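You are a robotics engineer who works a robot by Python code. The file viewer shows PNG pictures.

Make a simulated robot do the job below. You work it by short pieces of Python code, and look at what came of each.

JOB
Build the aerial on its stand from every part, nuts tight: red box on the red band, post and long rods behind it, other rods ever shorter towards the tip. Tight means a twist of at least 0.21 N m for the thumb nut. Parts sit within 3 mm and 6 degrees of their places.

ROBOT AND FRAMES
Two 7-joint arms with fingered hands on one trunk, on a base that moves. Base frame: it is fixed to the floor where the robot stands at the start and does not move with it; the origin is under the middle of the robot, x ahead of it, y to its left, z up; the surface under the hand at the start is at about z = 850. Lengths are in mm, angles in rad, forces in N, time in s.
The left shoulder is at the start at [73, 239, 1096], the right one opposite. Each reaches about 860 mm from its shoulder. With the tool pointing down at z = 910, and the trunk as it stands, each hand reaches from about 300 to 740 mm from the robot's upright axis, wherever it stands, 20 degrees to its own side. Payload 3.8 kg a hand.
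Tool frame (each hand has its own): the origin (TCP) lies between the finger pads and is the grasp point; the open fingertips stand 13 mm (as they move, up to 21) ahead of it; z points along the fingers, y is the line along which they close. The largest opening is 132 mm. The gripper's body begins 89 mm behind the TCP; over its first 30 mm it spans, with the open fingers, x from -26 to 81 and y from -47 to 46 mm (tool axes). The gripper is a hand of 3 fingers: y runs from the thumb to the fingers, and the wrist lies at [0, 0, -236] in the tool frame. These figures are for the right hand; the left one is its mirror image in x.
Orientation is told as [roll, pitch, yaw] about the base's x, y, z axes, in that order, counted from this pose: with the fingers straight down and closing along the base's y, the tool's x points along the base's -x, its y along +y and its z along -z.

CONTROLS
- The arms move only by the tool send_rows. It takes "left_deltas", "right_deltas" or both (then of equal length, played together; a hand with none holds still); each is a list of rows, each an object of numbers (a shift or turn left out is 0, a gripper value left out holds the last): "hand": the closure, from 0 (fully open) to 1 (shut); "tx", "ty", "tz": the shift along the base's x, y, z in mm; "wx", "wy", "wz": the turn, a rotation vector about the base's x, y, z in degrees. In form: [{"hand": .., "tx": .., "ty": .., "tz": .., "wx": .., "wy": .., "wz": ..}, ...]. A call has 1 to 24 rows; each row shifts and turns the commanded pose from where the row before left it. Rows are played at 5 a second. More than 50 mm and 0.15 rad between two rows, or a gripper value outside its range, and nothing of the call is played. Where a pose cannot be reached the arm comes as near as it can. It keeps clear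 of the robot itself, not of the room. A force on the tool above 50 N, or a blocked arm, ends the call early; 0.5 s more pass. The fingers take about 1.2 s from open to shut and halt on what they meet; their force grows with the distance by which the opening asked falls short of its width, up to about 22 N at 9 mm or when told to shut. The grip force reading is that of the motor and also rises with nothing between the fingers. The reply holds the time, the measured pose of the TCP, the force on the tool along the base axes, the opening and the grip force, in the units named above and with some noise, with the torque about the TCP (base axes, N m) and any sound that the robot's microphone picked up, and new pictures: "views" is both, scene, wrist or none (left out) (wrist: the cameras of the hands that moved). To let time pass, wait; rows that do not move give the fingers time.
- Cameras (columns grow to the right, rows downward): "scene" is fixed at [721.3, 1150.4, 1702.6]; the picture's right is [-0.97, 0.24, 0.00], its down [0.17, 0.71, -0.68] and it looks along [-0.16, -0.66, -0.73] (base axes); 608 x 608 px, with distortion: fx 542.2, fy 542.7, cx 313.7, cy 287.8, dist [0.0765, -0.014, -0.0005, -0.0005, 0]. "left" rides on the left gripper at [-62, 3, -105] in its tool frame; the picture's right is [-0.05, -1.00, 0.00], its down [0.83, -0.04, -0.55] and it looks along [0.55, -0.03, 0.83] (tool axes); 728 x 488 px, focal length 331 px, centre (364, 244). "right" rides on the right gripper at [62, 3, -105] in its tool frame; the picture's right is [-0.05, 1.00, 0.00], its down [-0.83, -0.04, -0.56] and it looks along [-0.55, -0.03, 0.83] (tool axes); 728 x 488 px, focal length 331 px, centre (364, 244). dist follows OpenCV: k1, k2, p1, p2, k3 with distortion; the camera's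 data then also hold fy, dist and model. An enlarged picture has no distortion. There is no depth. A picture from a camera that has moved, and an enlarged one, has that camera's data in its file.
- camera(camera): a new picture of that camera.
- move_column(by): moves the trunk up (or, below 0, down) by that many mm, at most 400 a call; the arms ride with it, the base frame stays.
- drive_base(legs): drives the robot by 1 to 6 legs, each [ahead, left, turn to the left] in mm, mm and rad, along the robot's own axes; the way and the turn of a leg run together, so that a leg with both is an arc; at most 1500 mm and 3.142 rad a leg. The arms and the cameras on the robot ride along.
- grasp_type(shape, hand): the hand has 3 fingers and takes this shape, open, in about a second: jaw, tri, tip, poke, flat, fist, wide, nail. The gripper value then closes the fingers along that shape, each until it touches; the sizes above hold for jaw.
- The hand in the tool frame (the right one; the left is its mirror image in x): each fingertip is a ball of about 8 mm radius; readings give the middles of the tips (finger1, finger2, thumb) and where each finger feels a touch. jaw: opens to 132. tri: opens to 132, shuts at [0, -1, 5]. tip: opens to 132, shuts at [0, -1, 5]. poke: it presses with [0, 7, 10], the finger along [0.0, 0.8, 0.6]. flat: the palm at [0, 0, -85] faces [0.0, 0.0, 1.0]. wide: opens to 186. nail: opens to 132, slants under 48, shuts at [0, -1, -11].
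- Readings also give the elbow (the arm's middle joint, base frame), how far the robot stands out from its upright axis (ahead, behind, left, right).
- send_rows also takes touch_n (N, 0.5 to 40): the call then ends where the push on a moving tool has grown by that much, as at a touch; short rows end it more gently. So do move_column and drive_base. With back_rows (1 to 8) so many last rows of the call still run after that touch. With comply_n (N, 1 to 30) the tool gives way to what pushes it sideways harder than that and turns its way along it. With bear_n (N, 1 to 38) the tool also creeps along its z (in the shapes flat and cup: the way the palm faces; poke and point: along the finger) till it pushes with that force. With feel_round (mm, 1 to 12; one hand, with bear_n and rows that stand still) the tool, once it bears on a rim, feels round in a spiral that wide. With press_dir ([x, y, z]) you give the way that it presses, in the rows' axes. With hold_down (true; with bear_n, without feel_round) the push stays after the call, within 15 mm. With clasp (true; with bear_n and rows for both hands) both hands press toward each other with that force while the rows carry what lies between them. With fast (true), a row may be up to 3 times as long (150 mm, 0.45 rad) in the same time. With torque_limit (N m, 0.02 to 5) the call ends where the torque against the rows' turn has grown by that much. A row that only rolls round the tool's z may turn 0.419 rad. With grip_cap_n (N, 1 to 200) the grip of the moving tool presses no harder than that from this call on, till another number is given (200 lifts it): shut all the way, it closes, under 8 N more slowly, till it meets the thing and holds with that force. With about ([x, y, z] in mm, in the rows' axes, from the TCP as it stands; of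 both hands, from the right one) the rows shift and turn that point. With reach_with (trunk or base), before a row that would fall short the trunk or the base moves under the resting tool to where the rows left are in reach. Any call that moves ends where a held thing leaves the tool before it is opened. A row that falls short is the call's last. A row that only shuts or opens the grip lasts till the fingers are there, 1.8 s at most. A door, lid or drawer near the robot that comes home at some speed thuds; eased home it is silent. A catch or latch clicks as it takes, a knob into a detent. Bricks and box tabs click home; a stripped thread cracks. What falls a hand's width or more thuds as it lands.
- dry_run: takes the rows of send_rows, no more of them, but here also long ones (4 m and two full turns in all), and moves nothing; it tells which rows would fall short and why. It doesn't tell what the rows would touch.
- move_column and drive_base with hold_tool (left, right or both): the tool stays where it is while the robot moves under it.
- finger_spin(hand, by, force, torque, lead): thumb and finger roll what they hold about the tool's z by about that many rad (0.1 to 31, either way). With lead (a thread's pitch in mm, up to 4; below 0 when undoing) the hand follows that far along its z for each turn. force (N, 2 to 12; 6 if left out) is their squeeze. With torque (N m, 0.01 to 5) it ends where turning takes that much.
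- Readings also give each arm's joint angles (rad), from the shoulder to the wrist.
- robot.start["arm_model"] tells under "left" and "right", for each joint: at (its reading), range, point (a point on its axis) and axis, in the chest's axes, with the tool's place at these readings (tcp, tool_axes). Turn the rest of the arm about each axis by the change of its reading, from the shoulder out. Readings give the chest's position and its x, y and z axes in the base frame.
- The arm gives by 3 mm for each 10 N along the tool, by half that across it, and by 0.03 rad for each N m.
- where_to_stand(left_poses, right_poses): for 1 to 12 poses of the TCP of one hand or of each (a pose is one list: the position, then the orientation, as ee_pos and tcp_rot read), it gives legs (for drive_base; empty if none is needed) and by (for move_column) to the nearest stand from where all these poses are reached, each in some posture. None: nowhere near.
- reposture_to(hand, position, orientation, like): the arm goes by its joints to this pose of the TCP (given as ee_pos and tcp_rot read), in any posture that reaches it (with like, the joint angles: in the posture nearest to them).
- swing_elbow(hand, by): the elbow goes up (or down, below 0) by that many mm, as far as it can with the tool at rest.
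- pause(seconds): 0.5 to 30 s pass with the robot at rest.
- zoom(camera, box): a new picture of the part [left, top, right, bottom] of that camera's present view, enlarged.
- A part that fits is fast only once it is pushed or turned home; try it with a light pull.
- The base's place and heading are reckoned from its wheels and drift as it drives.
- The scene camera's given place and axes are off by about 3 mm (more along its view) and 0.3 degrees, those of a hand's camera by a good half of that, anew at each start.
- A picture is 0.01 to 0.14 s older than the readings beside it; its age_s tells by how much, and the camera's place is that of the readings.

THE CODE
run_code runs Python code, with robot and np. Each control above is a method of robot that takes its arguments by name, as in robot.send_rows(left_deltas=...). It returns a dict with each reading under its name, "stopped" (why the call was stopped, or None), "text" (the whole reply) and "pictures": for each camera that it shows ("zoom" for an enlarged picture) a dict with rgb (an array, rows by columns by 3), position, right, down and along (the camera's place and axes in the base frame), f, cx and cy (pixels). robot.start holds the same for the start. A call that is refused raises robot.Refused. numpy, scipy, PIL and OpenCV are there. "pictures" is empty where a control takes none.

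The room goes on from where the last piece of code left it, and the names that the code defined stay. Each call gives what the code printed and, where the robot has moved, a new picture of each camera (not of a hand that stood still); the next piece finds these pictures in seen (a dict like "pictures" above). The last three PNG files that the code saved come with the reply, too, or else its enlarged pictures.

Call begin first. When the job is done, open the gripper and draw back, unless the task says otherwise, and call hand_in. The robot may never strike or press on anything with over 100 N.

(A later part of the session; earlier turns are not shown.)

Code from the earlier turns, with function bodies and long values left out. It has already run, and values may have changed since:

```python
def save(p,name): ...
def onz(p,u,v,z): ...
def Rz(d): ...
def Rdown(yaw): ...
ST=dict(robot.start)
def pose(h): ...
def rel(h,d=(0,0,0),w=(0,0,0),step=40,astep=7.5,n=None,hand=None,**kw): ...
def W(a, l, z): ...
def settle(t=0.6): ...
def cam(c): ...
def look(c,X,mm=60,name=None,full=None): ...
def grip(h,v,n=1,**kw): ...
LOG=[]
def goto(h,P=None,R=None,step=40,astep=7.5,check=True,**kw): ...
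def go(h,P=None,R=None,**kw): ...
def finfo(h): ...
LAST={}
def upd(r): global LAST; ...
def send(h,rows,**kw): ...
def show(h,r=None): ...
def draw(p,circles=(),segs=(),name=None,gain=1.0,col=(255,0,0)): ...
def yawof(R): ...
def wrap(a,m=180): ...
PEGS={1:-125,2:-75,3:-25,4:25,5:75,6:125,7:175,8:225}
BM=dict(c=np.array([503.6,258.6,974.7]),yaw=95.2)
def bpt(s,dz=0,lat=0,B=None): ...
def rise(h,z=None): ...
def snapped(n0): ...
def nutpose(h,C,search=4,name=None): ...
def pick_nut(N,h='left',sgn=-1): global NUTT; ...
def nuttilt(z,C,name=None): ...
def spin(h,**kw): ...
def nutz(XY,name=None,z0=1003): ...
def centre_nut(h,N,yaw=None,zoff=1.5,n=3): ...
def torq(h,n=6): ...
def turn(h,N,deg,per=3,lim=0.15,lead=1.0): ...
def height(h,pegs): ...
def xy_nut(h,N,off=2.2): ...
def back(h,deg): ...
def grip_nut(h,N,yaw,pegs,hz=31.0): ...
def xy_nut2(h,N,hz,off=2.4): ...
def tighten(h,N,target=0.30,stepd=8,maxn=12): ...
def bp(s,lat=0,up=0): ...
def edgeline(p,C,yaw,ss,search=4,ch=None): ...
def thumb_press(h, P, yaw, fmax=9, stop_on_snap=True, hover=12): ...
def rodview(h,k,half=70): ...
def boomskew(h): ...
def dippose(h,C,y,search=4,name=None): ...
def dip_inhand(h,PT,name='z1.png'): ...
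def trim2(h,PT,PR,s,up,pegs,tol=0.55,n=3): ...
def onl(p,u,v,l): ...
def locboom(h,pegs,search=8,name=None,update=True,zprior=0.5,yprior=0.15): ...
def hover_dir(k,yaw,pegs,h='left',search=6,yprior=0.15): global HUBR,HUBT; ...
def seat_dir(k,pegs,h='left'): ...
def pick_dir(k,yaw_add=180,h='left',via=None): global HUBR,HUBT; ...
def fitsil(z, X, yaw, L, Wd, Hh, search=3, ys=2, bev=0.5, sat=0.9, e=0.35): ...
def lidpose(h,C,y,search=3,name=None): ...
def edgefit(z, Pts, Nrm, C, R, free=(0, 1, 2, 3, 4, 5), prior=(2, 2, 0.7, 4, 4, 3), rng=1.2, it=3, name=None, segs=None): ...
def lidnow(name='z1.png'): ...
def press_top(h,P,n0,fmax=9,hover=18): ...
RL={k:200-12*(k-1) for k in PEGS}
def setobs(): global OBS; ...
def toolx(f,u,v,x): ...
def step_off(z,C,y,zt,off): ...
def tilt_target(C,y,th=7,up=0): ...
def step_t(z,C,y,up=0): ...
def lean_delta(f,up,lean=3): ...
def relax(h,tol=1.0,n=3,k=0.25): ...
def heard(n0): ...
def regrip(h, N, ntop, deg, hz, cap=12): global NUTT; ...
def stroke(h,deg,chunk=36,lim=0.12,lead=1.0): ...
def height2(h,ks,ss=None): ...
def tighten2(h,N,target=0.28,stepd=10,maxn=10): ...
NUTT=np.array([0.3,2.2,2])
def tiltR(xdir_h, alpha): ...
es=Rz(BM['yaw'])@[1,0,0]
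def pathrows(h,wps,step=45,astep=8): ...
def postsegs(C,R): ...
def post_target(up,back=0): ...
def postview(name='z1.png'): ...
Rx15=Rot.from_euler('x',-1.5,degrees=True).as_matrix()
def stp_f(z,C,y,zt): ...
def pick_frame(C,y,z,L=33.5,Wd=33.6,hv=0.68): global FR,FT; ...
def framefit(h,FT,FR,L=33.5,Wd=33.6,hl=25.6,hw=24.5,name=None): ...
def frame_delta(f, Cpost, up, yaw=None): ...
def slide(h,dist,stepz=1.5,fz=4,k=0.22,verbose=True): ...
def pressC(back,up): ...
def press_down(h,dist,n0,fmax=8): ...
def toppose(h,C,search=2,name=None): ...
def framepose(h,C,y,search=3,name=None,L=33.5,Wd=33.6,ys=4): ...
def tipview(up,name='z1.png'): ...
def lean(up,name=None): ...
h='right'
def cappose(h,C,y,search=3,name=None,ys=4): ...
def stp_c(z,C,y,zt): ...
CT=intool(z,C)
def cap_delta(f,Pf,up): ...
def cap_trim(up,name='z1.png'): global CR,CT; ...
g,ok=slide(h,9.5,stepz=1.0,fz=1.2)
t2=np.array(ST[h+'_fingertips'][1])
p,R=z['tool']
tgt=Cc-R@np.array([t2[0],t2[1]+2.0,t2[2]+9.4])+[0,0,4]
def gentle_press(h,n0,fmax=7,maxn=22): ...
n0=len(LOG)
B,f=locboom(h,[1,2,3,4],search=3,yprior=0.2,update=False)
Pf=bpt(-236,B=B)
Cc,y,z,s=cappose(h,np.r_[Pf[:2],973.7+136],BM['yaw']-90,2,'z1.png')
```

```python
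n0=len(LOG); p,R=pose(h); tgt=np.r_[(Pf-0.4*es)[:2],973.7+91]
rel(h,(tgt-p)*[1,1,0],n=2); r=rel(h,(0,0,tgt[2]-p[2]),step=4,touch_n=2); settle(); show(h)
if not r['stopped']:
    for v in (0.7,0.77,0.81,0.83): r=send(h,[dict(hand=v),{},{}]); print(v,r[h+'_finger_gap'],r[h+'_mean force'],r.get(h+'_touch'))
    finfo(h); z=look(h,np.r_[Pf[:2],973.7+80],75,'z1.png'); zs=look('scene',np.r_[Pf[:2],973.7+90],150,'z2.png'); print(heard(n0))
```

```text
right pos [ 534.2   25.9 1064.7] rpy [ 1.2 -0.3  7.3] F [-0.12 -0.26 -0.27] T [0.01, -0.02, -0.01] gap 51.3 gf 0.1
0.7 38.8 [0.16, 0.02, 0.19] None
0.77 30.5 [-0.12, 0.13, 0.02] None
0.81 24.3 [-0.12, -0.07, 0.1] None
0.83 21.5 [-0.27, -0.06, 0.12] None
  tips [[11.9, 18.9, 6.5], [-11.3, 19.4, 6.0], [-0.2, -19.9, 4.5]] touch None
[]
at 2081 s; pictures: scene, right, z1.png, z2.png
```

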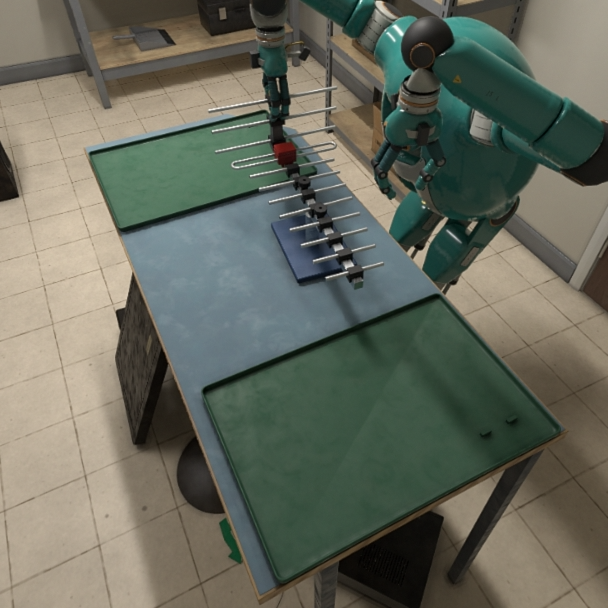

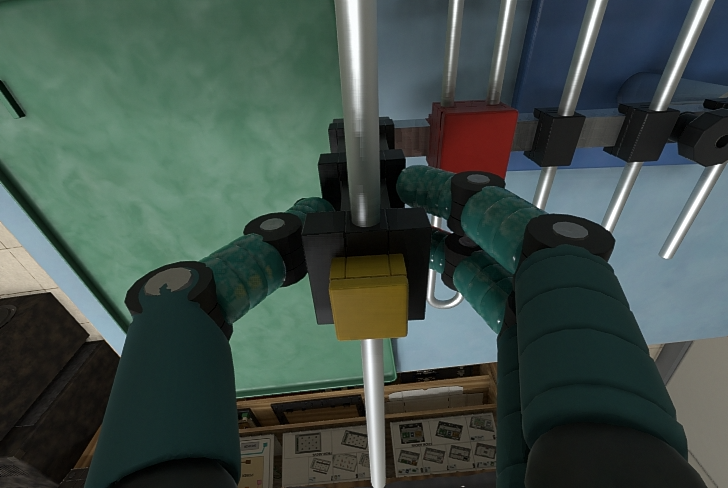

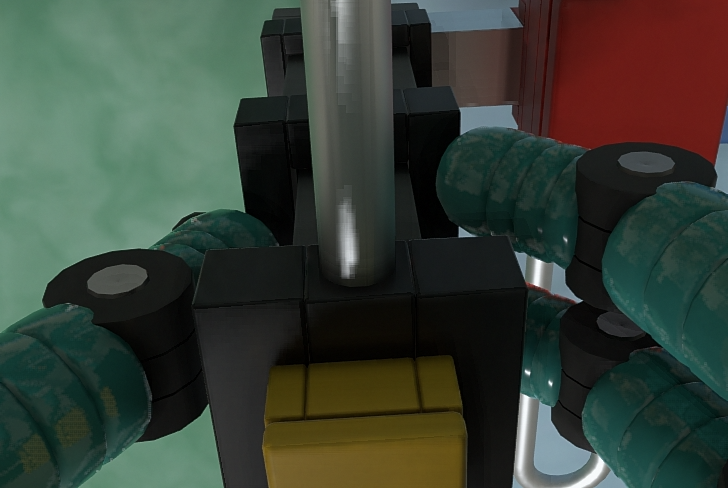

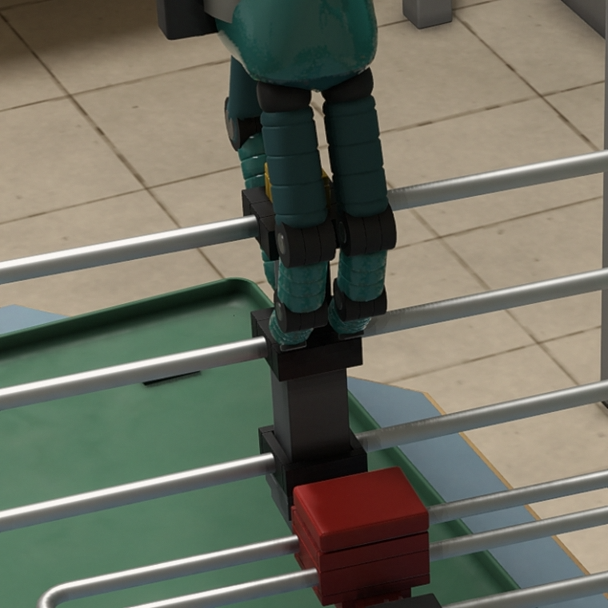

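```python
r=send(h,[dict(hand=0.845),{},{}]); print(r[h+'_finger_gap'],r[h+'_mean force'])
Fs=[]
for i in range(22):
    r=send(h,[dict(tz=-0.7),{},{},{}]); F=np.array(r[h+'_mean force']); Fs.append(F[2]); print(' z',pose(h)[0][2],F,r[h+'_finger_gap'],r.get(h+'_touch'))
    if np.hypot(*F[:2])>0.9: send(h,[dict(tx=float(np.clip(F[0]*.25,-.5,.5)),ty=float(np.clip(F[1]*.25,-.5,.5)))])
    if F[2]>13 or heard(n0) or pose(h)[0][2]<973.7+83.5: break
    if len(Fs)>4 and Fs[-4]>4 and Fs[-1]<Fs[-4]+0.7: print('gives way'); break
r=send(h,[{}]*6); show(h); print(heard(n0))
for i in range(12):
    r=send(h,[dict(tz=0.9),{},{},{}]); F=np.array(r[h+'_mean force']); print(F)
    if F[2]<0.4: break
    if np.hypot(*F[:2])>0.9: send(h,[dict(tx=float(F[0]*.25),ty=float(F[1]*.25))])
print(heard(n0))
```

```text
20.0 [-0.14, 0.33, -0.32]
 z 1064.1 [-0.02 -0.08  0.08] 20.0 None
 z 1063.8 [ 0.28  0.38 -0.08] 20.0 None
 z 1063.8 [0.04 0.02 0.08] 20.0 None
 z 1062.1 [ 0.17 -0.19  0.03] 20.0 None
 z 1061.5 [ 0.16 -0.16  0.07] 20.0 None
 z 1061.5 [ 0.25  0.17 -0.23] 20.0 None
 z 1060.3 [0.49 0.38 1.19] 20.0 [None, None, [0.8, -18.2, 11.9]]
 z 1060.1 [-0.29 -0.11  2.46] 20.0 [[12.2, 15.8, 12.2], [-10.6, 16.0, 12.9], [0.0, -17.3, 12.2]]
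 z 1060.1 [ 0.24 -0.75  5.01] 19.1 [[11.9, 16.3, 13.3], [-11.2, 15.9, 12.7], [0.1, -17.4, 11.3]]
 z 1059.9 [0.37 0.11 4.48] 20.4 [[11.6, 15.6, 12.5], [-10.6, 17.0, 12.8], [-0.2, -18.1, 11.0]]
 z 1061.3 [0.17 0.01 6.45] 20.9 [[12.6, 15.7, 11.9], [-10.5, 15.6, 11.7], [0.2, -17.7, 12.3]]
 z 1061.5 [-0.38 -0.36  6.86] 20.0 [[11.3, 16.3, 12.8], [-10.6, 16.0, 13.6], [0.0, -18.1, 12.1]]
 z 1061.2 [ 0.18 -0.27  8.29] 21.3 [[12.2, 15.5, 12.5], [-10.4, 16.4, 12.4], [-0.1, -17.8, 12.2]]
 z 1061.2 [ 0.44 -0.93 10.1 ] 20.1 [[12.0, 16.2, 12.2], [-12.5, 16.1, 12.1], [0.7, -18.0, 12.0]]
 z 1061.4 [ 0.43 -0.64 11.1 ] 19.6 [[11.9, 16.3, 14.1], [-12.4, 16.3, 13.2], [0.5, -17.4, 12.4]]
 z 1061.2 [-0.56  0.28 12.82] 20.3 [[11.7, 15.4, 12.5], [-12.0, 16.5, 13.1], [-0.9, -18.0, 12.0]]
 z 1061.2 [ 1.09 -0.87 15.07] 20.2 [[11.8, 16.6, 11.7], [-11.2, 16.0, 12.2], [0.6, -18.6, 11.7]]
right pos [ 532.7   25.2 1061.1] rpy [ 1.6 -0.1  7.3] F [-0.34 -0.71 14.99] T [-0.08, 0.02, 0.01] gap 20.6 gf 0.0
[]
[ 0.36 -0.06 12.79]
[-0.94 -0.27 10.61]
[-0.24 -0.58  8.24]
[-0.1   0.94  7.19]
[-0.62  0.03  5.24]
[-0.24  0.05  4.31]
[ 0.06 -0.11  2.91]
[0.   0.15 1.3 ]
[-0.09  0.17  0.58]
[0.13 0.42 0.28]
[]
at 2111 s; pictures: scene, right
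```

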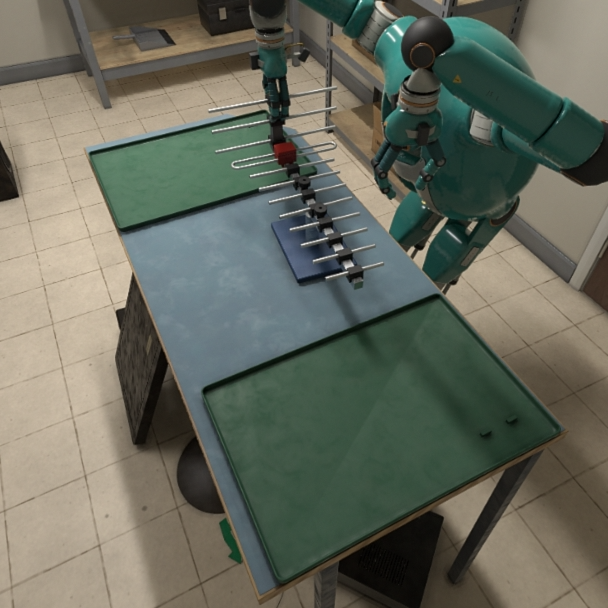

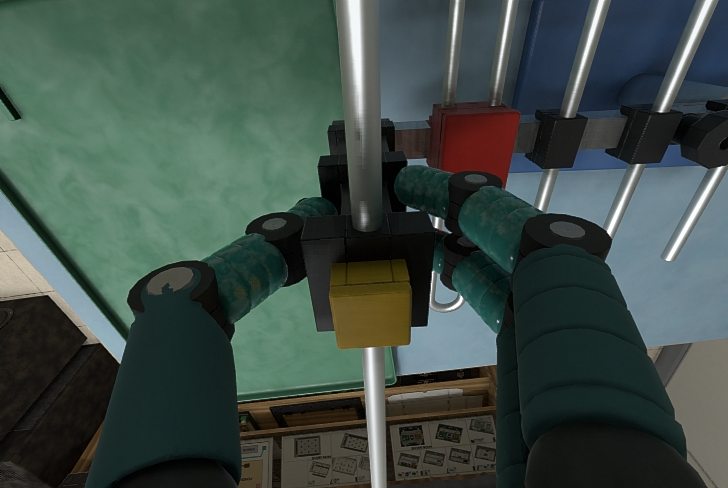

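```python
_upd0=upd
def upd(r):
    if 'heard' in r: SOUNDS.append((r.get('time_s'),r['heard']))
    return _upd0(r)
SOUNDS=[]
send(h,[dict(hand=0.6,tz=1.0),{},{}]); r=rel(h,(0,0,95),step=5,touch_n=2); settle(); show(h)
goto(h,W(560,-290,1160),Rdown(13),step=25); settle(); f=cam(h); save(f,'z1.png')
goto(h,W(440,-340,1130),step=25); settle()
zs=look('scene',W(640,-310,855),620,'z2.png'); zs=look('scene',W(600,520,855),620,'z3.png'); print(SOUNDS)
```

```text
right pos [ 534.    23.8 1158.2] rpy [ 1.5 -0.1  7.3] F [0.   0.24 0.  ] T [0.03, 0.04, 0.0] gap 52.3 gf 0.0
[]
at 2122 s; pictures: scene, right, z1.png, z2.png, z3.png
```

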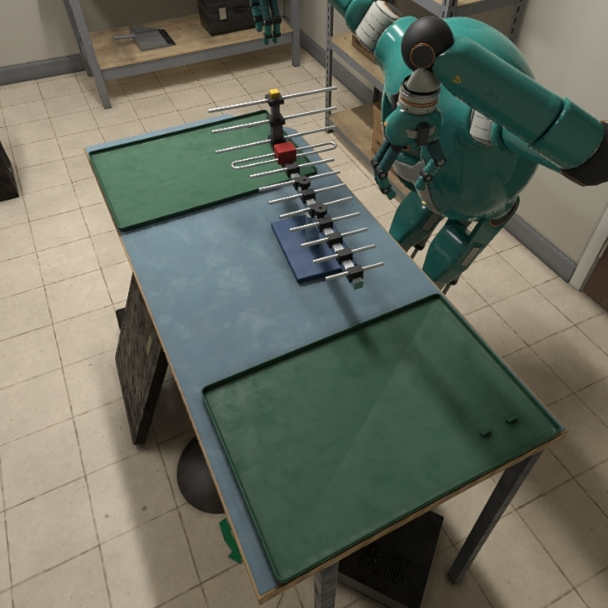

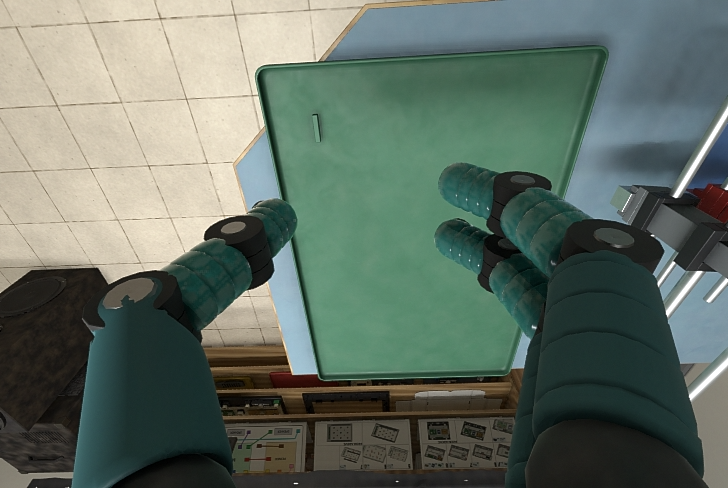

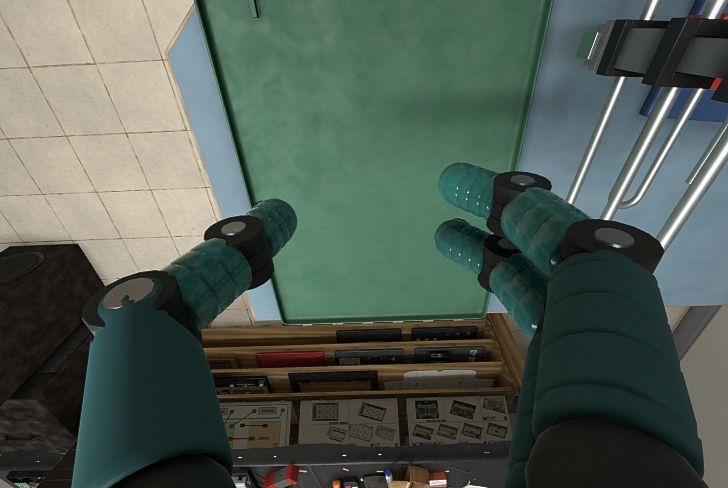

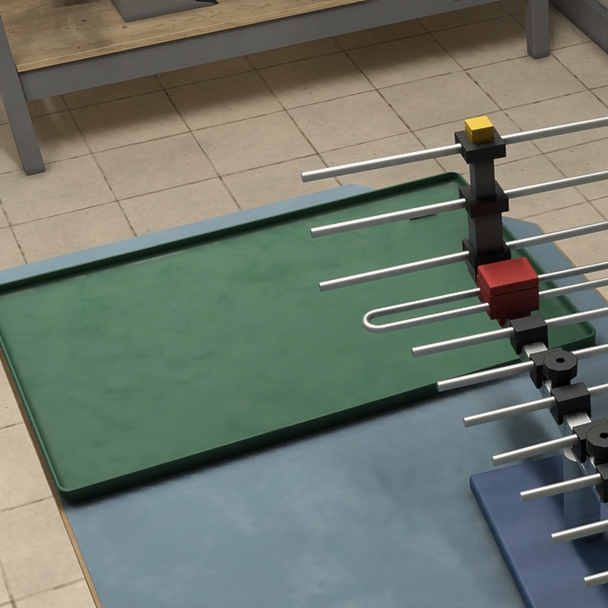

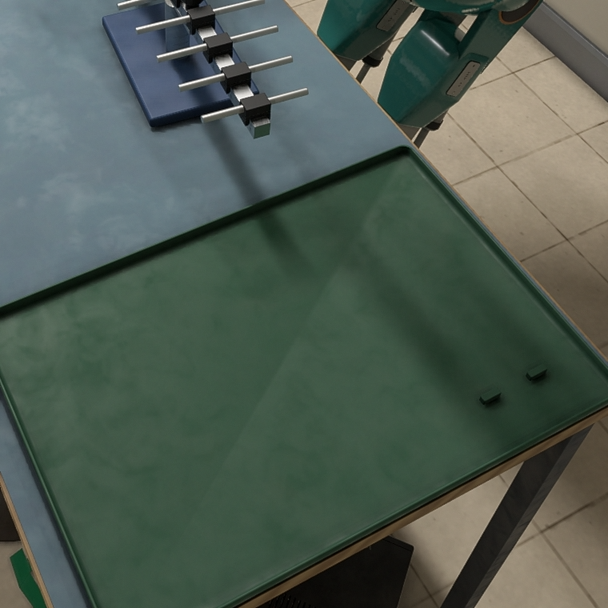

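```python
h='left'; go(h,np.r_[bp(75)[:2],1070],Rdown(BM['yaw']+180),step=25); settle(); finfo(h)
B,f=locboom(h,[3,4,5,6,7,8],search=4,yprior=0.3,name='z3.png'); BM['c'][2]=973.7; print(BM)
for k,off in ((5,3),(4,-3),(3,3),(2,-3)):
    print('--- clip',k); n0=len(LOG)
    thumb_press(h,bp(PEGS[k]+off,0,14.5),BM['yaw']+180,fmax=6.5)
    print(SOUNDS)
    if SOUNDS and 'pop' in str(SOUNDS[-1]): break
```

```text
tips [[-12.3, 27.6, 5.3], [12.9, 28.1, 5.1], [-0.3, -28.0, 3.6]] touch None
boom [4, 5, 6, 7, 8] [503.09 258.37 974.22  97.41] max res/sigma 1.2
{'c': array([503.09, 258.37, 973.7 ]), 'yaw': np.float64(97.41386440292077)}
--- clip 5
STOPPED: stopped in row 12 (left hand): the force on the tool changed by as much as was asked; the commanded pose now l
left pos [ 521.1  339.3 1002.7] rpy [ -0.5   0.2 -82.5] F [-0.5 -0.5  0.3] T [0.0, 0.03, 0.02] gap 39.7 gf 0.1
  tips [[-12.3, 27.6, 5.3], [12.9, 28.1, 5.1], [-0.3, -28.0, 3.6]] touch [None, None, [-1.4, -32.0, 14.5]]
left pos [ 521.4  341.9 1003. ] rpy [ -0.6   0.2 -82.5] F [0.17 0.21 2.65] T [0.01, 0.1, 0.01] gap 39.4 gf 0.1
left pos [ 521.5  341.9 1002.8] rpy [ -0.7   0.1 -82.5] F [0.47 0.65 5.38] T [-0.02, 0.14, -0.01] gap 39.9 gf 0.0
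left pos [ 521.5  341.9 1002.9] rpy [ -0.7   0.1 -82.5] F [0.87 0.54 6.93] T [-0.03, 0.21, -0.01] gap 39.6 gf 0.0
  tips [[-12.3, 27.6, 5.3], [12.9, 28.1, 5.1], [-0.1, -29.1, 3.8]] touch [None, None, [-0.8, -31.2, 14.0]]
snapped False
[]
--- clip 4
STOPPED: stopped in row 14 (left hand): the force on the tool changed by as much as was asked; the commanded pose now l
left pos [ 530.7  284.7 1002.7] rpy [ -0.1  -0.1 -82.3] F [-0.1  0.7  2.8] T [-0.01, 0.07, 0.0] gap 38.5 gf 0.0
  tips [[-12.3, 27.6, 5.3], [12.9, 28.1, 5.1], [-0.1, -29.1, 3.8]] touch [None, None, [1.4, -31.9, 14.7]]
left pos [ 530.8  284.8 1002.3] rpy [ -0.2  -0.1 -82.4] F [ 0.26 -0.17  3.91] T [-0.03, 0.14, 0.0] gap 39.3 gf 0.2
left pos [ 531.2  284.5 1002.9] rpy [ -0.2  -0.2 -82.3] F [-0.09 -1.51  4.47] T [-0.07, 0.17, 0.07] gap 39.8 gf 0.0
left pos [ 531.   284.4 1002.6] rpy [ -0.3  -0.2 -82.3] F [ 0.   -0.51  8.41] T [-0.04, 0.29, 0.04] gap 40.2 gf 0.0
  tips [[-12.3, 27.6, 5.3], [12.9, 28.1, 5.1], [-0.1, -29.1, 3.8]] touch [None, None, [0.9, -32.7, 13.9]]
snapped False
[]
--- clip 3
STOPPED: stopped in row 14 (left hand): the force on the tool changed by as much as was asked; the commanded pose now l
left pos [ 536.9  241.1 1004. ] rpy [ -0.2   0.1 -82.8] F [-0.7  0.2  1.3] T [0.01, 0.03, -0.01] gap 38.4 gf 0.1
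  tips [[-12.3, 27.6, 5.3], [12.9, 28.1, 5.1], [0.0, -28.1, 4.1]] touch [None, None, [0.4, -31.4, 14.1]]
left pos [ 537.   241.1 1003.5] rpy [ -0.3  -0.1 -82.8] F [1.08 0.31 3.79] T [-0.03, 0.15, -0.03] gap 39.5 gf 0.1
left pos [ 537.   241.  1003.5] rpy [ -0.3  -0.1 -82.9] F [0.67 0.71 6.98] T [-0.02, 0.19, -0.03] gap 39.3 gf 0.0
  tips [[-12.3, 27.6, 5.3], [12.9, 28.1, 5.1], [0.4, -28.1, 4.1]] touch [None, None, [-0.6, -31.9, 15.1]]
snapped False
[]
--- clip 2
STOPPED: stopped in row 14 (left hand): the force on the tool changed by as much as was asked; the commanded pose now l
left pos [ 542.1  183.6 1003.8] rpy [  0.   -0.4 -82.5] F [ 0.8 -0.2  1.7] T [-0.01, 0.06, -0.04] gap 38.2 gf 0.1
  tips [[-12.3, 27.6, 5.3], [12.9, 28.1, 5.1], [0.4, -28.1, 4.1]] touch [None, None, [1.9, -32.6, 14.0]]
left pos [ 542.4  183.8 1003.6] rpy [ -0.1  -0.4 -82.3] F [-0.13 -1.51  3.62] T [-0.04, 0.12, 0.05] gap 39.2 gf 0.0
left pos [ 542.2  184.3 1002.5] rpy [ -0.2  -0.3 -82.4] F [-0.09  0.42  5.5 ] T [0.0, 0.19, -0.03] gap 39.8 gf 0.1
left pos [ 542.   184.2 1002.7] rpy [ -0.3  -0.3 -82.4] F [0.17 0.03 6.97] T [0.01, 0.24, 0.05] gap 39.3 gf 0.1
  tips [[-12.3, 27.6, 5.3], [12.9, 28.1, 5.1], [0.3, -28.2, 4.3]] touch [None, None, [2.2, -31.3, 13.4]]
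snapped False
[]
at 2178 s; pictures: scene, left, z3.png, z2.png
```

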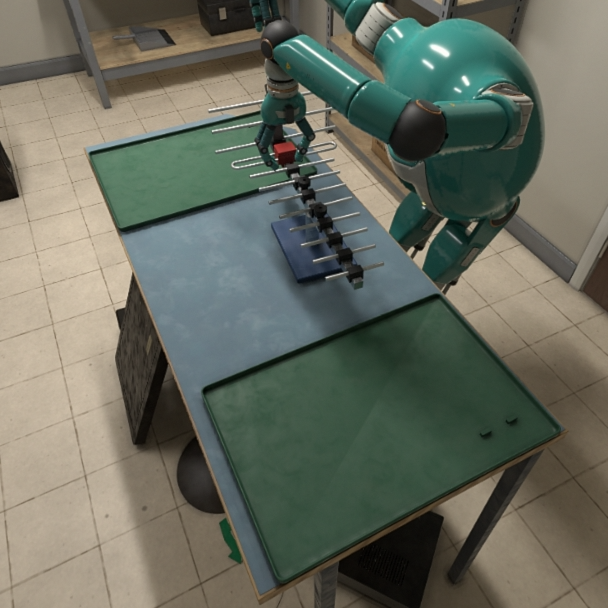

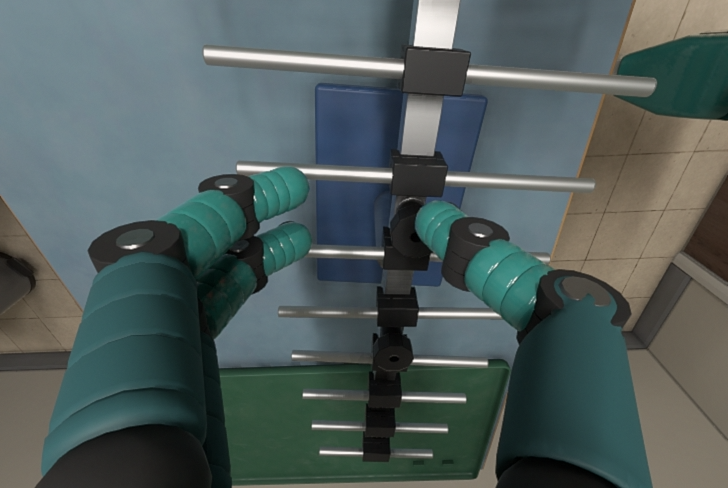

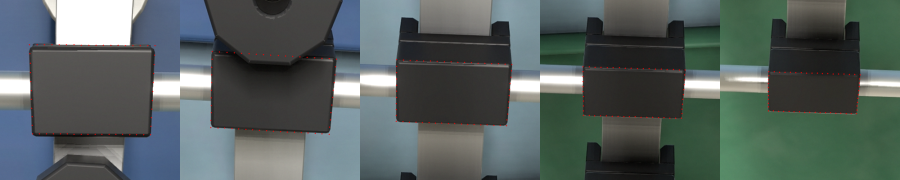

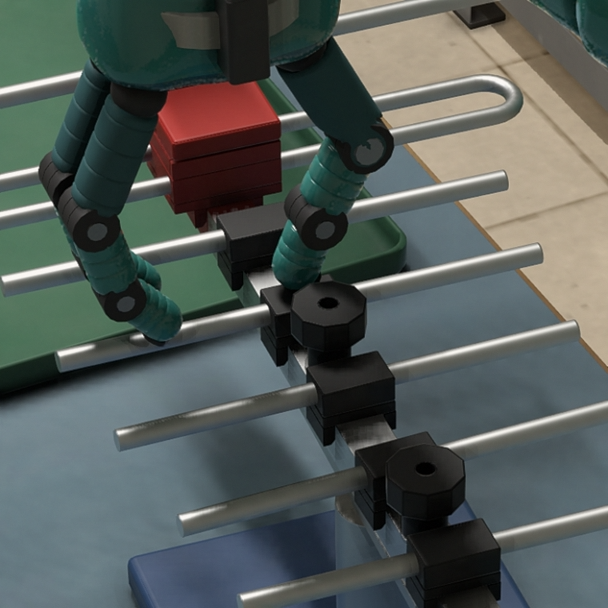

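```python
goto(h,np.r_[bp(0,30)[:2],1090],step=15); go(h,np.r_[bp(40,80)[:2],1170],Rdown(BM['yaw']+90),step=20); send(h,[dict(hand=0.0),{}]); settle()
fl=cam('left'); Cb=BM['c']
segs=[(bp(PEGS[k],-RL[k]/2,9.8),bp(PEGS[k],RL[k]/2,9.8)) for k in PEGS]+[(bp(-236,-150,u),bp(-236,150,u)) for u in (18,68,118)]
pts=[(p,1.0) for s_ in segs for p in s_]
zl=look('left',bp(-20,0,10),330,full=fl); draw(zl,circles=pts,name='z1.png')
fs=cam('scene'); zs=look('scene',bp(-150,0,50),360,full=fs); draw(zs,circles=pts,name='z2.png')
zs2=look('scene',bp(100,0,0),300,full=fs); draw(zs2,circles=pts,name='z3.png'); print(SOUNDS)
```

```text
[]
at 2185 s; pictures: scene, left, z1.png, z2.png, z3.png
```

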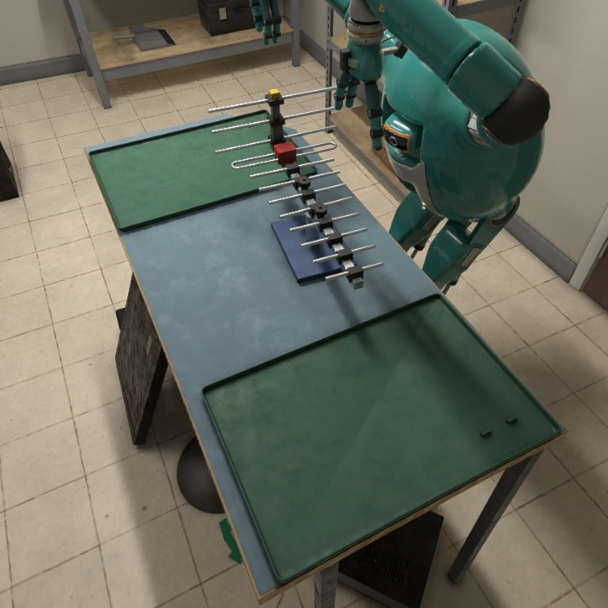

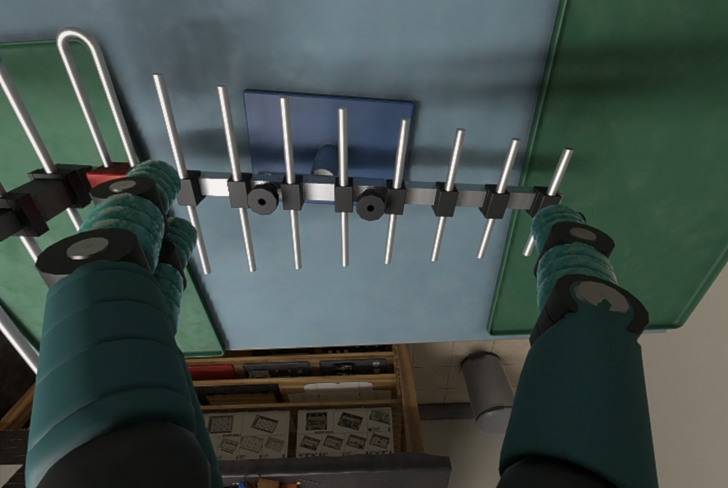

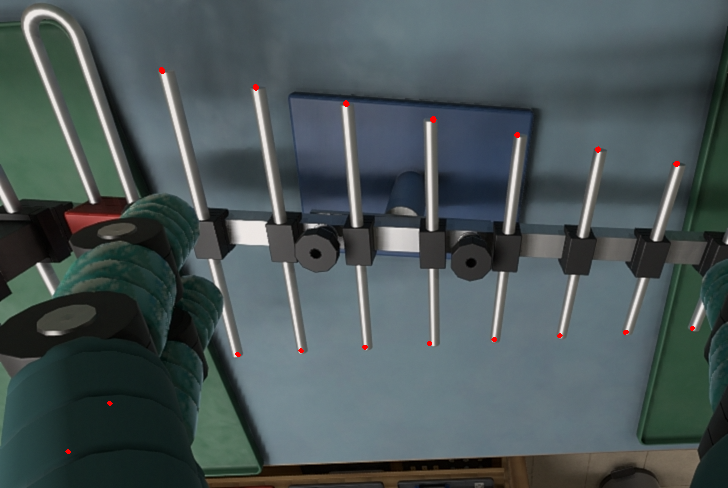

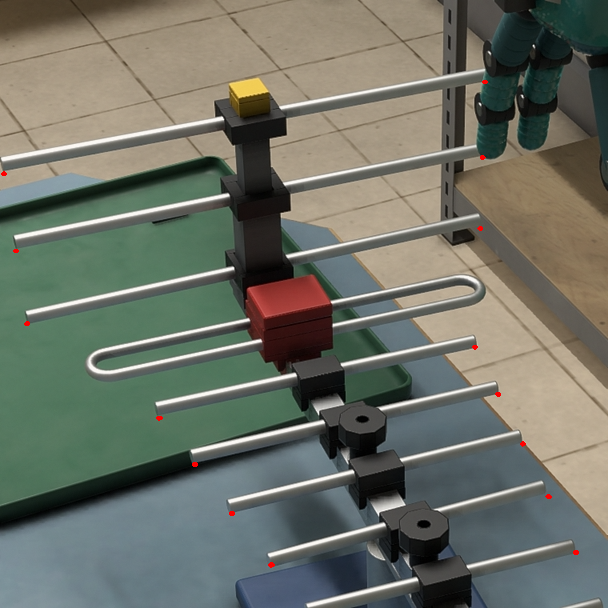

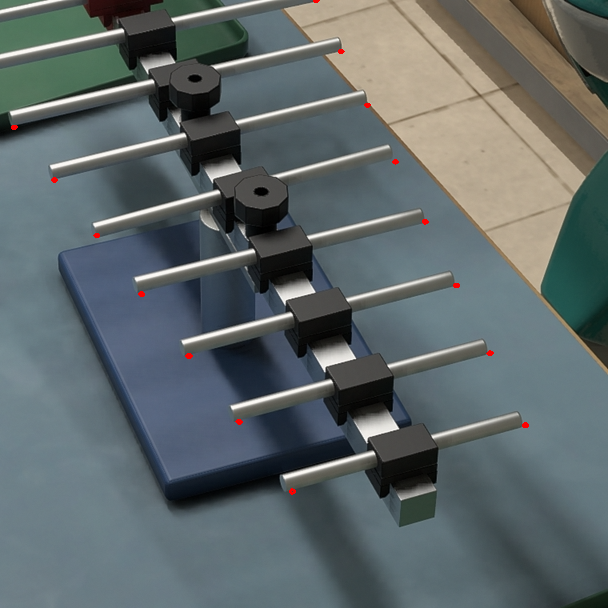

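```python
fl=cam('left'); zp=look('left',np.r_[bp(0,30)[:2],862],200,full=fl); draw(zp,name='z1.png',gain=1.5)
a=onz(fl,244,93,862); b=onz(fl,413,103,862); print(a,b,np.linalg.norm(a-b))
mid=(a+b)/2; yy=np.degrees(np.arctan2(*(b-a)[1::-1])); print(yy)
for off in (0,2,4): 
    o=edgeline(zp,mid+off*(Rz(yy)@[0,1,0]),yy,np.linspace(-70,70,29),search=2); print(off,o,yy+o[1])
B,f=locboom('left',[1,2,3,4,5,6,7],search=3,yprior=2,update=False)
```

```text
[448.36 155.4  862.  ] [423.78 349.89 862.  ] 196.03910678018636
97.20108094698698
0 (np.float64(0.05), np.float64(0.28), 0.33) 97.48108094698698
2 (np.float64(-0.99), np.float64(-0.66), 0.02) 96.54108094698698
4 (np.float64(1.01), np.float64(-0.64), 0.08) 96.56108094698698
boom [2, 3, 4, 5, 6, 7] [503.33 260.01 974.08  97.51] max res/sigma 1.0
at 2185 s; pictures: z1.png
```

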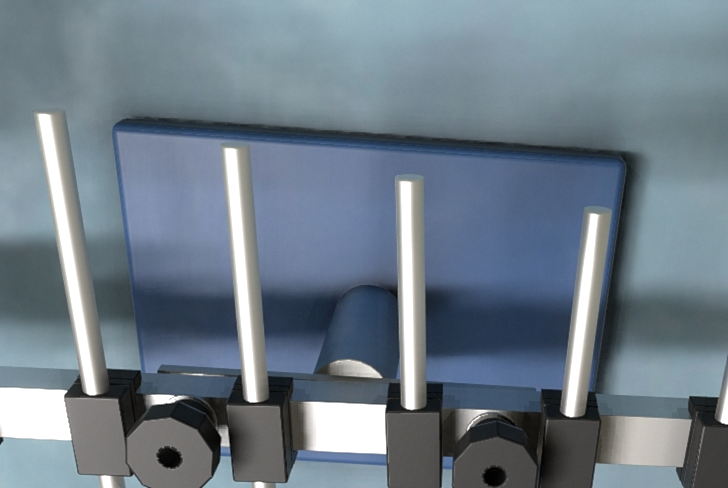

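```python
goto('left',np.r_[bp(0,20)[:2],1100],step=20); settle(); fl=cam('left')
zp=look('left',bp(0,10,-15),110,full=fl); draw(zp,name='z1.png',gain=1.4)
zq=look('left',np.r_[bp(0,50)[:2],862],170,full=fl); draw(zq,name='z2.png',gain=1.4)
B,f=locboom('left',[1,2,3,4,5,6,7],search=3,yprior=2,update=False)
y0=B['yaw']; n=Rz(y0)@[0,1,0]
ssb=[-110,-105,-100,-95,-90,-10,-5,0,5,10,90,95,100,105,110]
zw=look('left',bp(0,0,0),200,full=fl)
for nm,lat,up in (('boom near top',9,0),('boom far top',-9,0),('boom near bottom',9,-18)):
    o=edgeline(zw,bpt(0,up,lat,B=B),y0,ssb,search=1.5); print(nm,o,round(y0+o[1],2))
for off in (0,2,4):
    o=edgeline(zq,mid+off*n,96.6,np.linspace(-70,70,29),search=2); print('plate',off,o,round(96.6+o[1],2))
```

```text
boom [2, 3, 4, 5, 6, 7] [503.08 258.87 973.93  97.6 ] max res/sigma 0.6
boom near top (np.float64(0.32), np.float64(-0.14), 0.05) 97.46
boom far top (np.float64(0.47), np.float64(-0.13), 0.07) 97.47
boom near bottom (np.float64(0.17), np.float64(-0.15), 0.05) 97.45
plate 0 (np.float64(0.85), np.float64(0.79), 0.41) 97.39
plate 2 (np.float64(-0.19), np.float64(0.03), 0.05) 96.63
plate 4 (np.float64(0.14), np.float64(-0.03), 0.08) 96.57
at 2187 s; pictures: scene, left, z1.png, z2.png
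```

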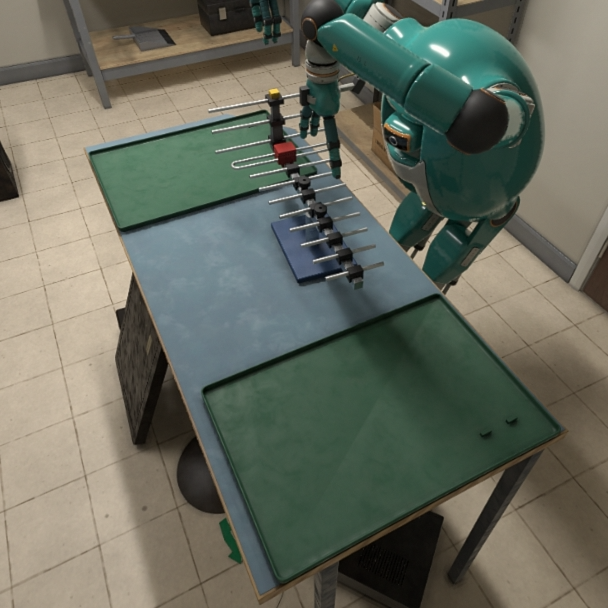

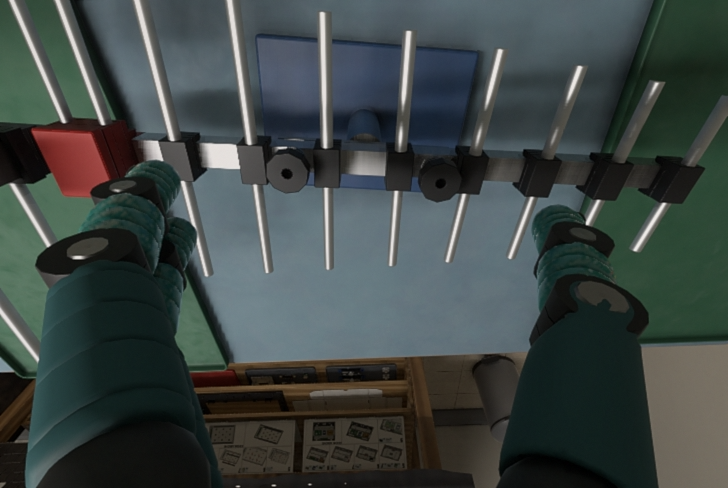

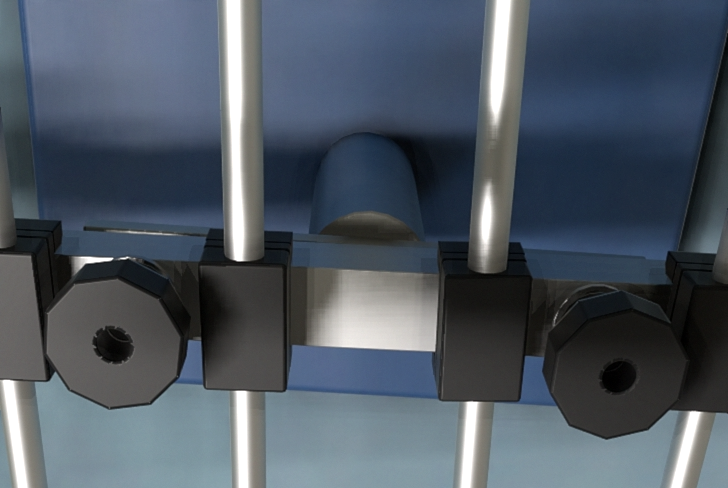

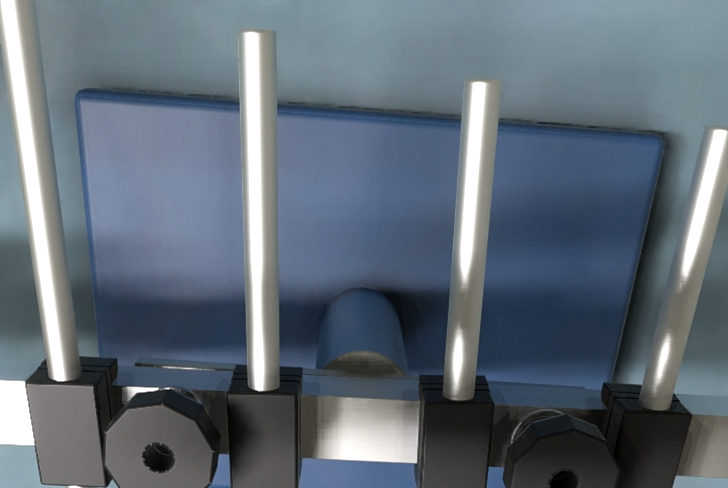

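```python
h='left'; BM.update(c=np.r_[B['c'][:2],973.7],yaw=97.46); setobs()
def plate_ref(name=None):
    z=look('scene',np.r_[bp(0)[:2],865],230); 
    if name: save(z,name)
    return z
REF0=plate_ref('z2.png')
upd(robot.grasp_type(shape='tip',hand='left')); send(h,[dict(hand=0.75),{}],grip_cap_n=200)
def to_nut(s,yaw0,hz=30.6):
    global NUTT
    N=bp(s,0,28.5); rise(h,1040); p,R=pose(h)
    y1=yawof(R)%360; ym=(y1+yaw0)/2
    goto(h,np.r_[((p+N)/2)[:2],1045],Rdown(ym),step=20); goto(h,np.r_[N[:2],1032],Rdown(yaw0),step=15); settle()
    N,ph,z,sc=nutpose(h,N,3); yy=yaw0+wrap(ph-yaw0,36)
    r=goto(h,np.r_[(N-Rdown(yy)@[0.3,2.2,0])[:2],1007.5],Rdown(yy-3),step=5,touch_n=3); settle()
    NUTT=np.array([0.3,2.2,2]); N=regrip(h,N,28.5,3,hz,cap=200); torq(h,4); return N
n0=len(LOG); NR=to_nut(-50,130,hz=31.0); print(SOUNDS); save(look(h,NR,70),'z1.png')
```

```text
nut [ 508.67  209.89 1002.2 ] -1.0 1.0 in tool [-2.31  0.65 31.37] phase vs tool 12.7
nut [ 508.87  210.19 1002.2 ] -1.0 0.99 in tool [-0.89  2.32  9.62] phase vs tool 0.1
nut [ 509.37  211.39 1002.2 ] -1.0 1.0 in tool [-0.04  1.89  9.64] phase vs tool 0.0
nut [ 508.77  210.79 1002.2 ] 2.0 0.84 in tool [-0.09  1.66  1.53] phase vs tool 3.1
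left pos [ 509.7  212.4 1003.5] rpy [  0.   -0.1 142.8] F [-0.17 -0.44 -0.31] T [-0.02, 0.02, -0.01] gap 18.7 gf 15.0
  tips [[-11.1, 16.0, 5.8], [11.5, 16.5, 4.9], [-0.6, -16.8, 3.6]] touch [[-6.4, 11.9, 5.3], [8.0, 12.7, 5.0], [-0.3, -11.6, 4.0]]
torque [-0.028, 0.005, -0.032] force [-0.27 -0.37  0.21] yaw 142.8
[]
at 2205 s; pictures: scene, left, z2.png, z1.png
```

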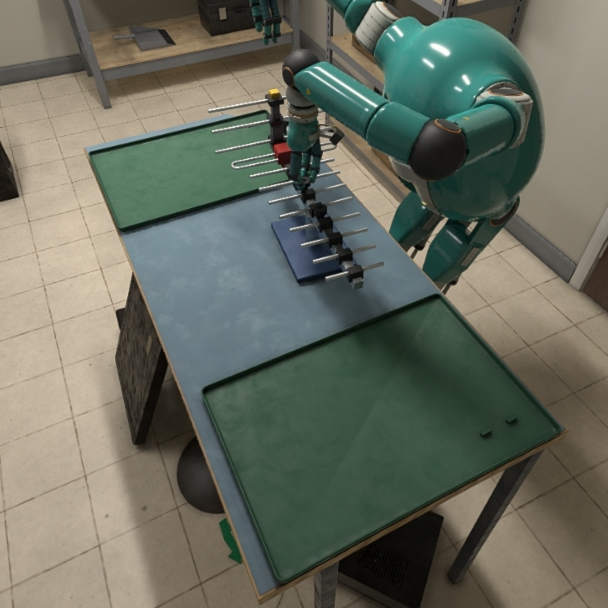

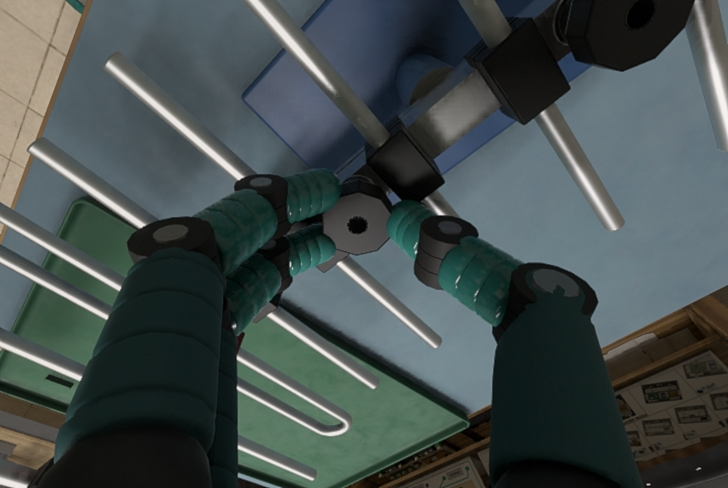

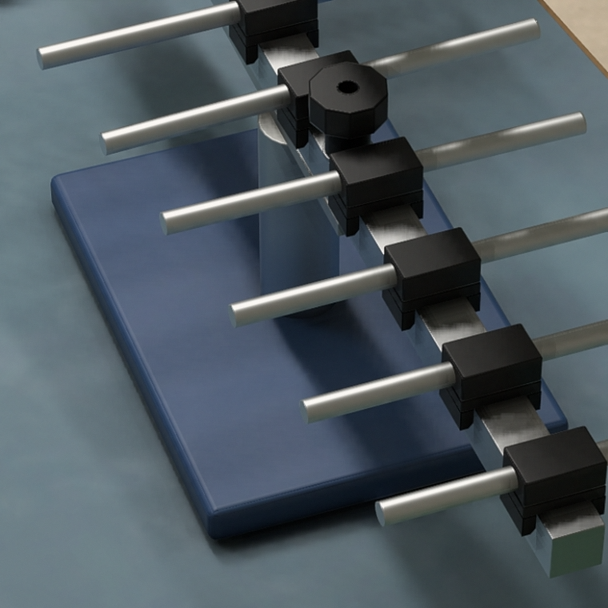

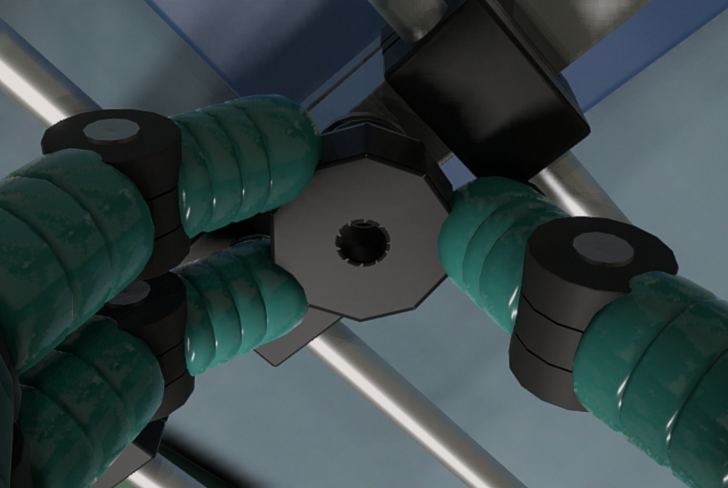

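```python
def loosen(h,N,stepd=12,maxdeg=185):
    done=0; ms=[]
    while done<maxdeg and yawof(pose(h)[1])%360<335:
        r=send(h,[dict(wz=stepd/4,tz=stepd/4/360)]*4,about=(pose(h)[1]@np.r_[NUTT[:2],0]).tolist(),torque_limit=0.4); done+=stepd
        relax(h,2.0,2); m=torq(h,2); ms.append(m[2]); N,ph,z,s=nutpose(h,N,2)
        if r['stopped'] or SOUNDS: break
        if done>60 and len(ms)>2 and abs(ms[-1])<0.04 and abs(ms[-2])<0.05: break
    finfo(h); print('turned',done,SOUNDS); return N
NR=loosen(h,NR); save(look(h,NR,70),'z1.png')
```

```text
torque [-0.01, 0.03, -0.23] force [-0.56  0.14  0.03] yaw 154.5
nut [ 508.67  210.09 1002.2 ] 6.0 0.8 in tool [0.39 2.29 1.51] phase vs tool -4.5
torque [-0.015, -0.005, -0.22] force [-0.78 -0.11  0.12] yaw 166.7
nut [ 508.27  210.99 1002.2 ] -18.0 0.8 in tool [0.08 1.42 2.09] phase vs tool -4.5
torque [-0.03, 0.045, -0.165] force [-0.93 -0.51 -0.08] yaw 178.2
nut [ 508.57  209.39 1002.2 ] -9.0 0.8 in tool [0.26 2.51 1.88] phase vs tool -7.1
torque [-0.015, 0.015, -0.13] force [-0.75 -0.35 -0.11] yaw -169.4
nut [ 508.87  210.69 1002.2 ] 9.0 0.81 in tool [0.4  2.14 2.01] phase vs tool -1.5
torque [-0.015, -0.005, -0.11] force [-0.63 -0.48  0.15] yaw -157.3
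nut [ 508.57  210.99 1002.2 ] -14.0 0.83 in tool [0.39 1.91 2.21] phase vs tool -0.6
torque [-0.005, -0.02, -0.085] force [-0.54 -0.59  0.21] yaw -145.3
nut [ 508.97  210.59 1002.2 ] -1.0 0.81 in tool [0.44 2.03 2.35] phase vs tool 0.3
torque [-0.01, -0.015, -0.085] force [-0.88 -0.61 -0.07] yaw -133.4
nut [ 508.57  210.19 1002.2 ] 13.0 0.8 in tool [0.35 2.33 2.54] phase vs tool 2.5
torque [-0.015, -0.02, -0.045] force [-0.49 -3.03  0.03] yaw -121.4
nut [ 509.37  209.49 1002.2 ] -12.0 0.75 in tool [0.09 2.59 2.18] phase vs tool 1.5
torque [-0.01, -0.01, -0.05] force [-0.78 -0.74 -0.07] yaw -109.4
nut [ 509.07  209.59 1002.2 ] 1.0 0.71 in tool [0.07 2.39 2.81] phase vs tool 2.4
torque [-0.02, 0.025, -0.045] force [ 0.59 -0.78 -0.08] yaw -97.3
nut [ 508.67  208.69 1002.2 ] 8.0 0.69 in tool [-0.71  1.88  2.3 ] phase vs tool -2.7
torque [-0.02, 0.01, -0.04] force [ 0.21 -0.7   0.03] yaw -85.3
nut [ 509.57  209.59 1002.2 ] -15.0 0.71 in tool [0.22 1.91 2.64] phase vs tool -1.5
torque [-0.015, -0.025, -0.035] force [ 0.2  -0.24  0.1 ] yaw -73.3
nut [ 508.47  208.29 1002.2 ] -3.0 0.71 in tool [-0.48  1.59  2.5 ] phase vs tool -1.8
  tips [[-11.1, 16.0, 5.8], [11.5, 16.5, 4.9], [0.2, -17.5, 3.9]] touch [[-7.1, 13.0, 4.9], [8.4, 12.7, 5.6], [0.0, -11.1, 4.2]]
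turned 144 []
at 2241 s; pictures: scene, left, z1.png
```

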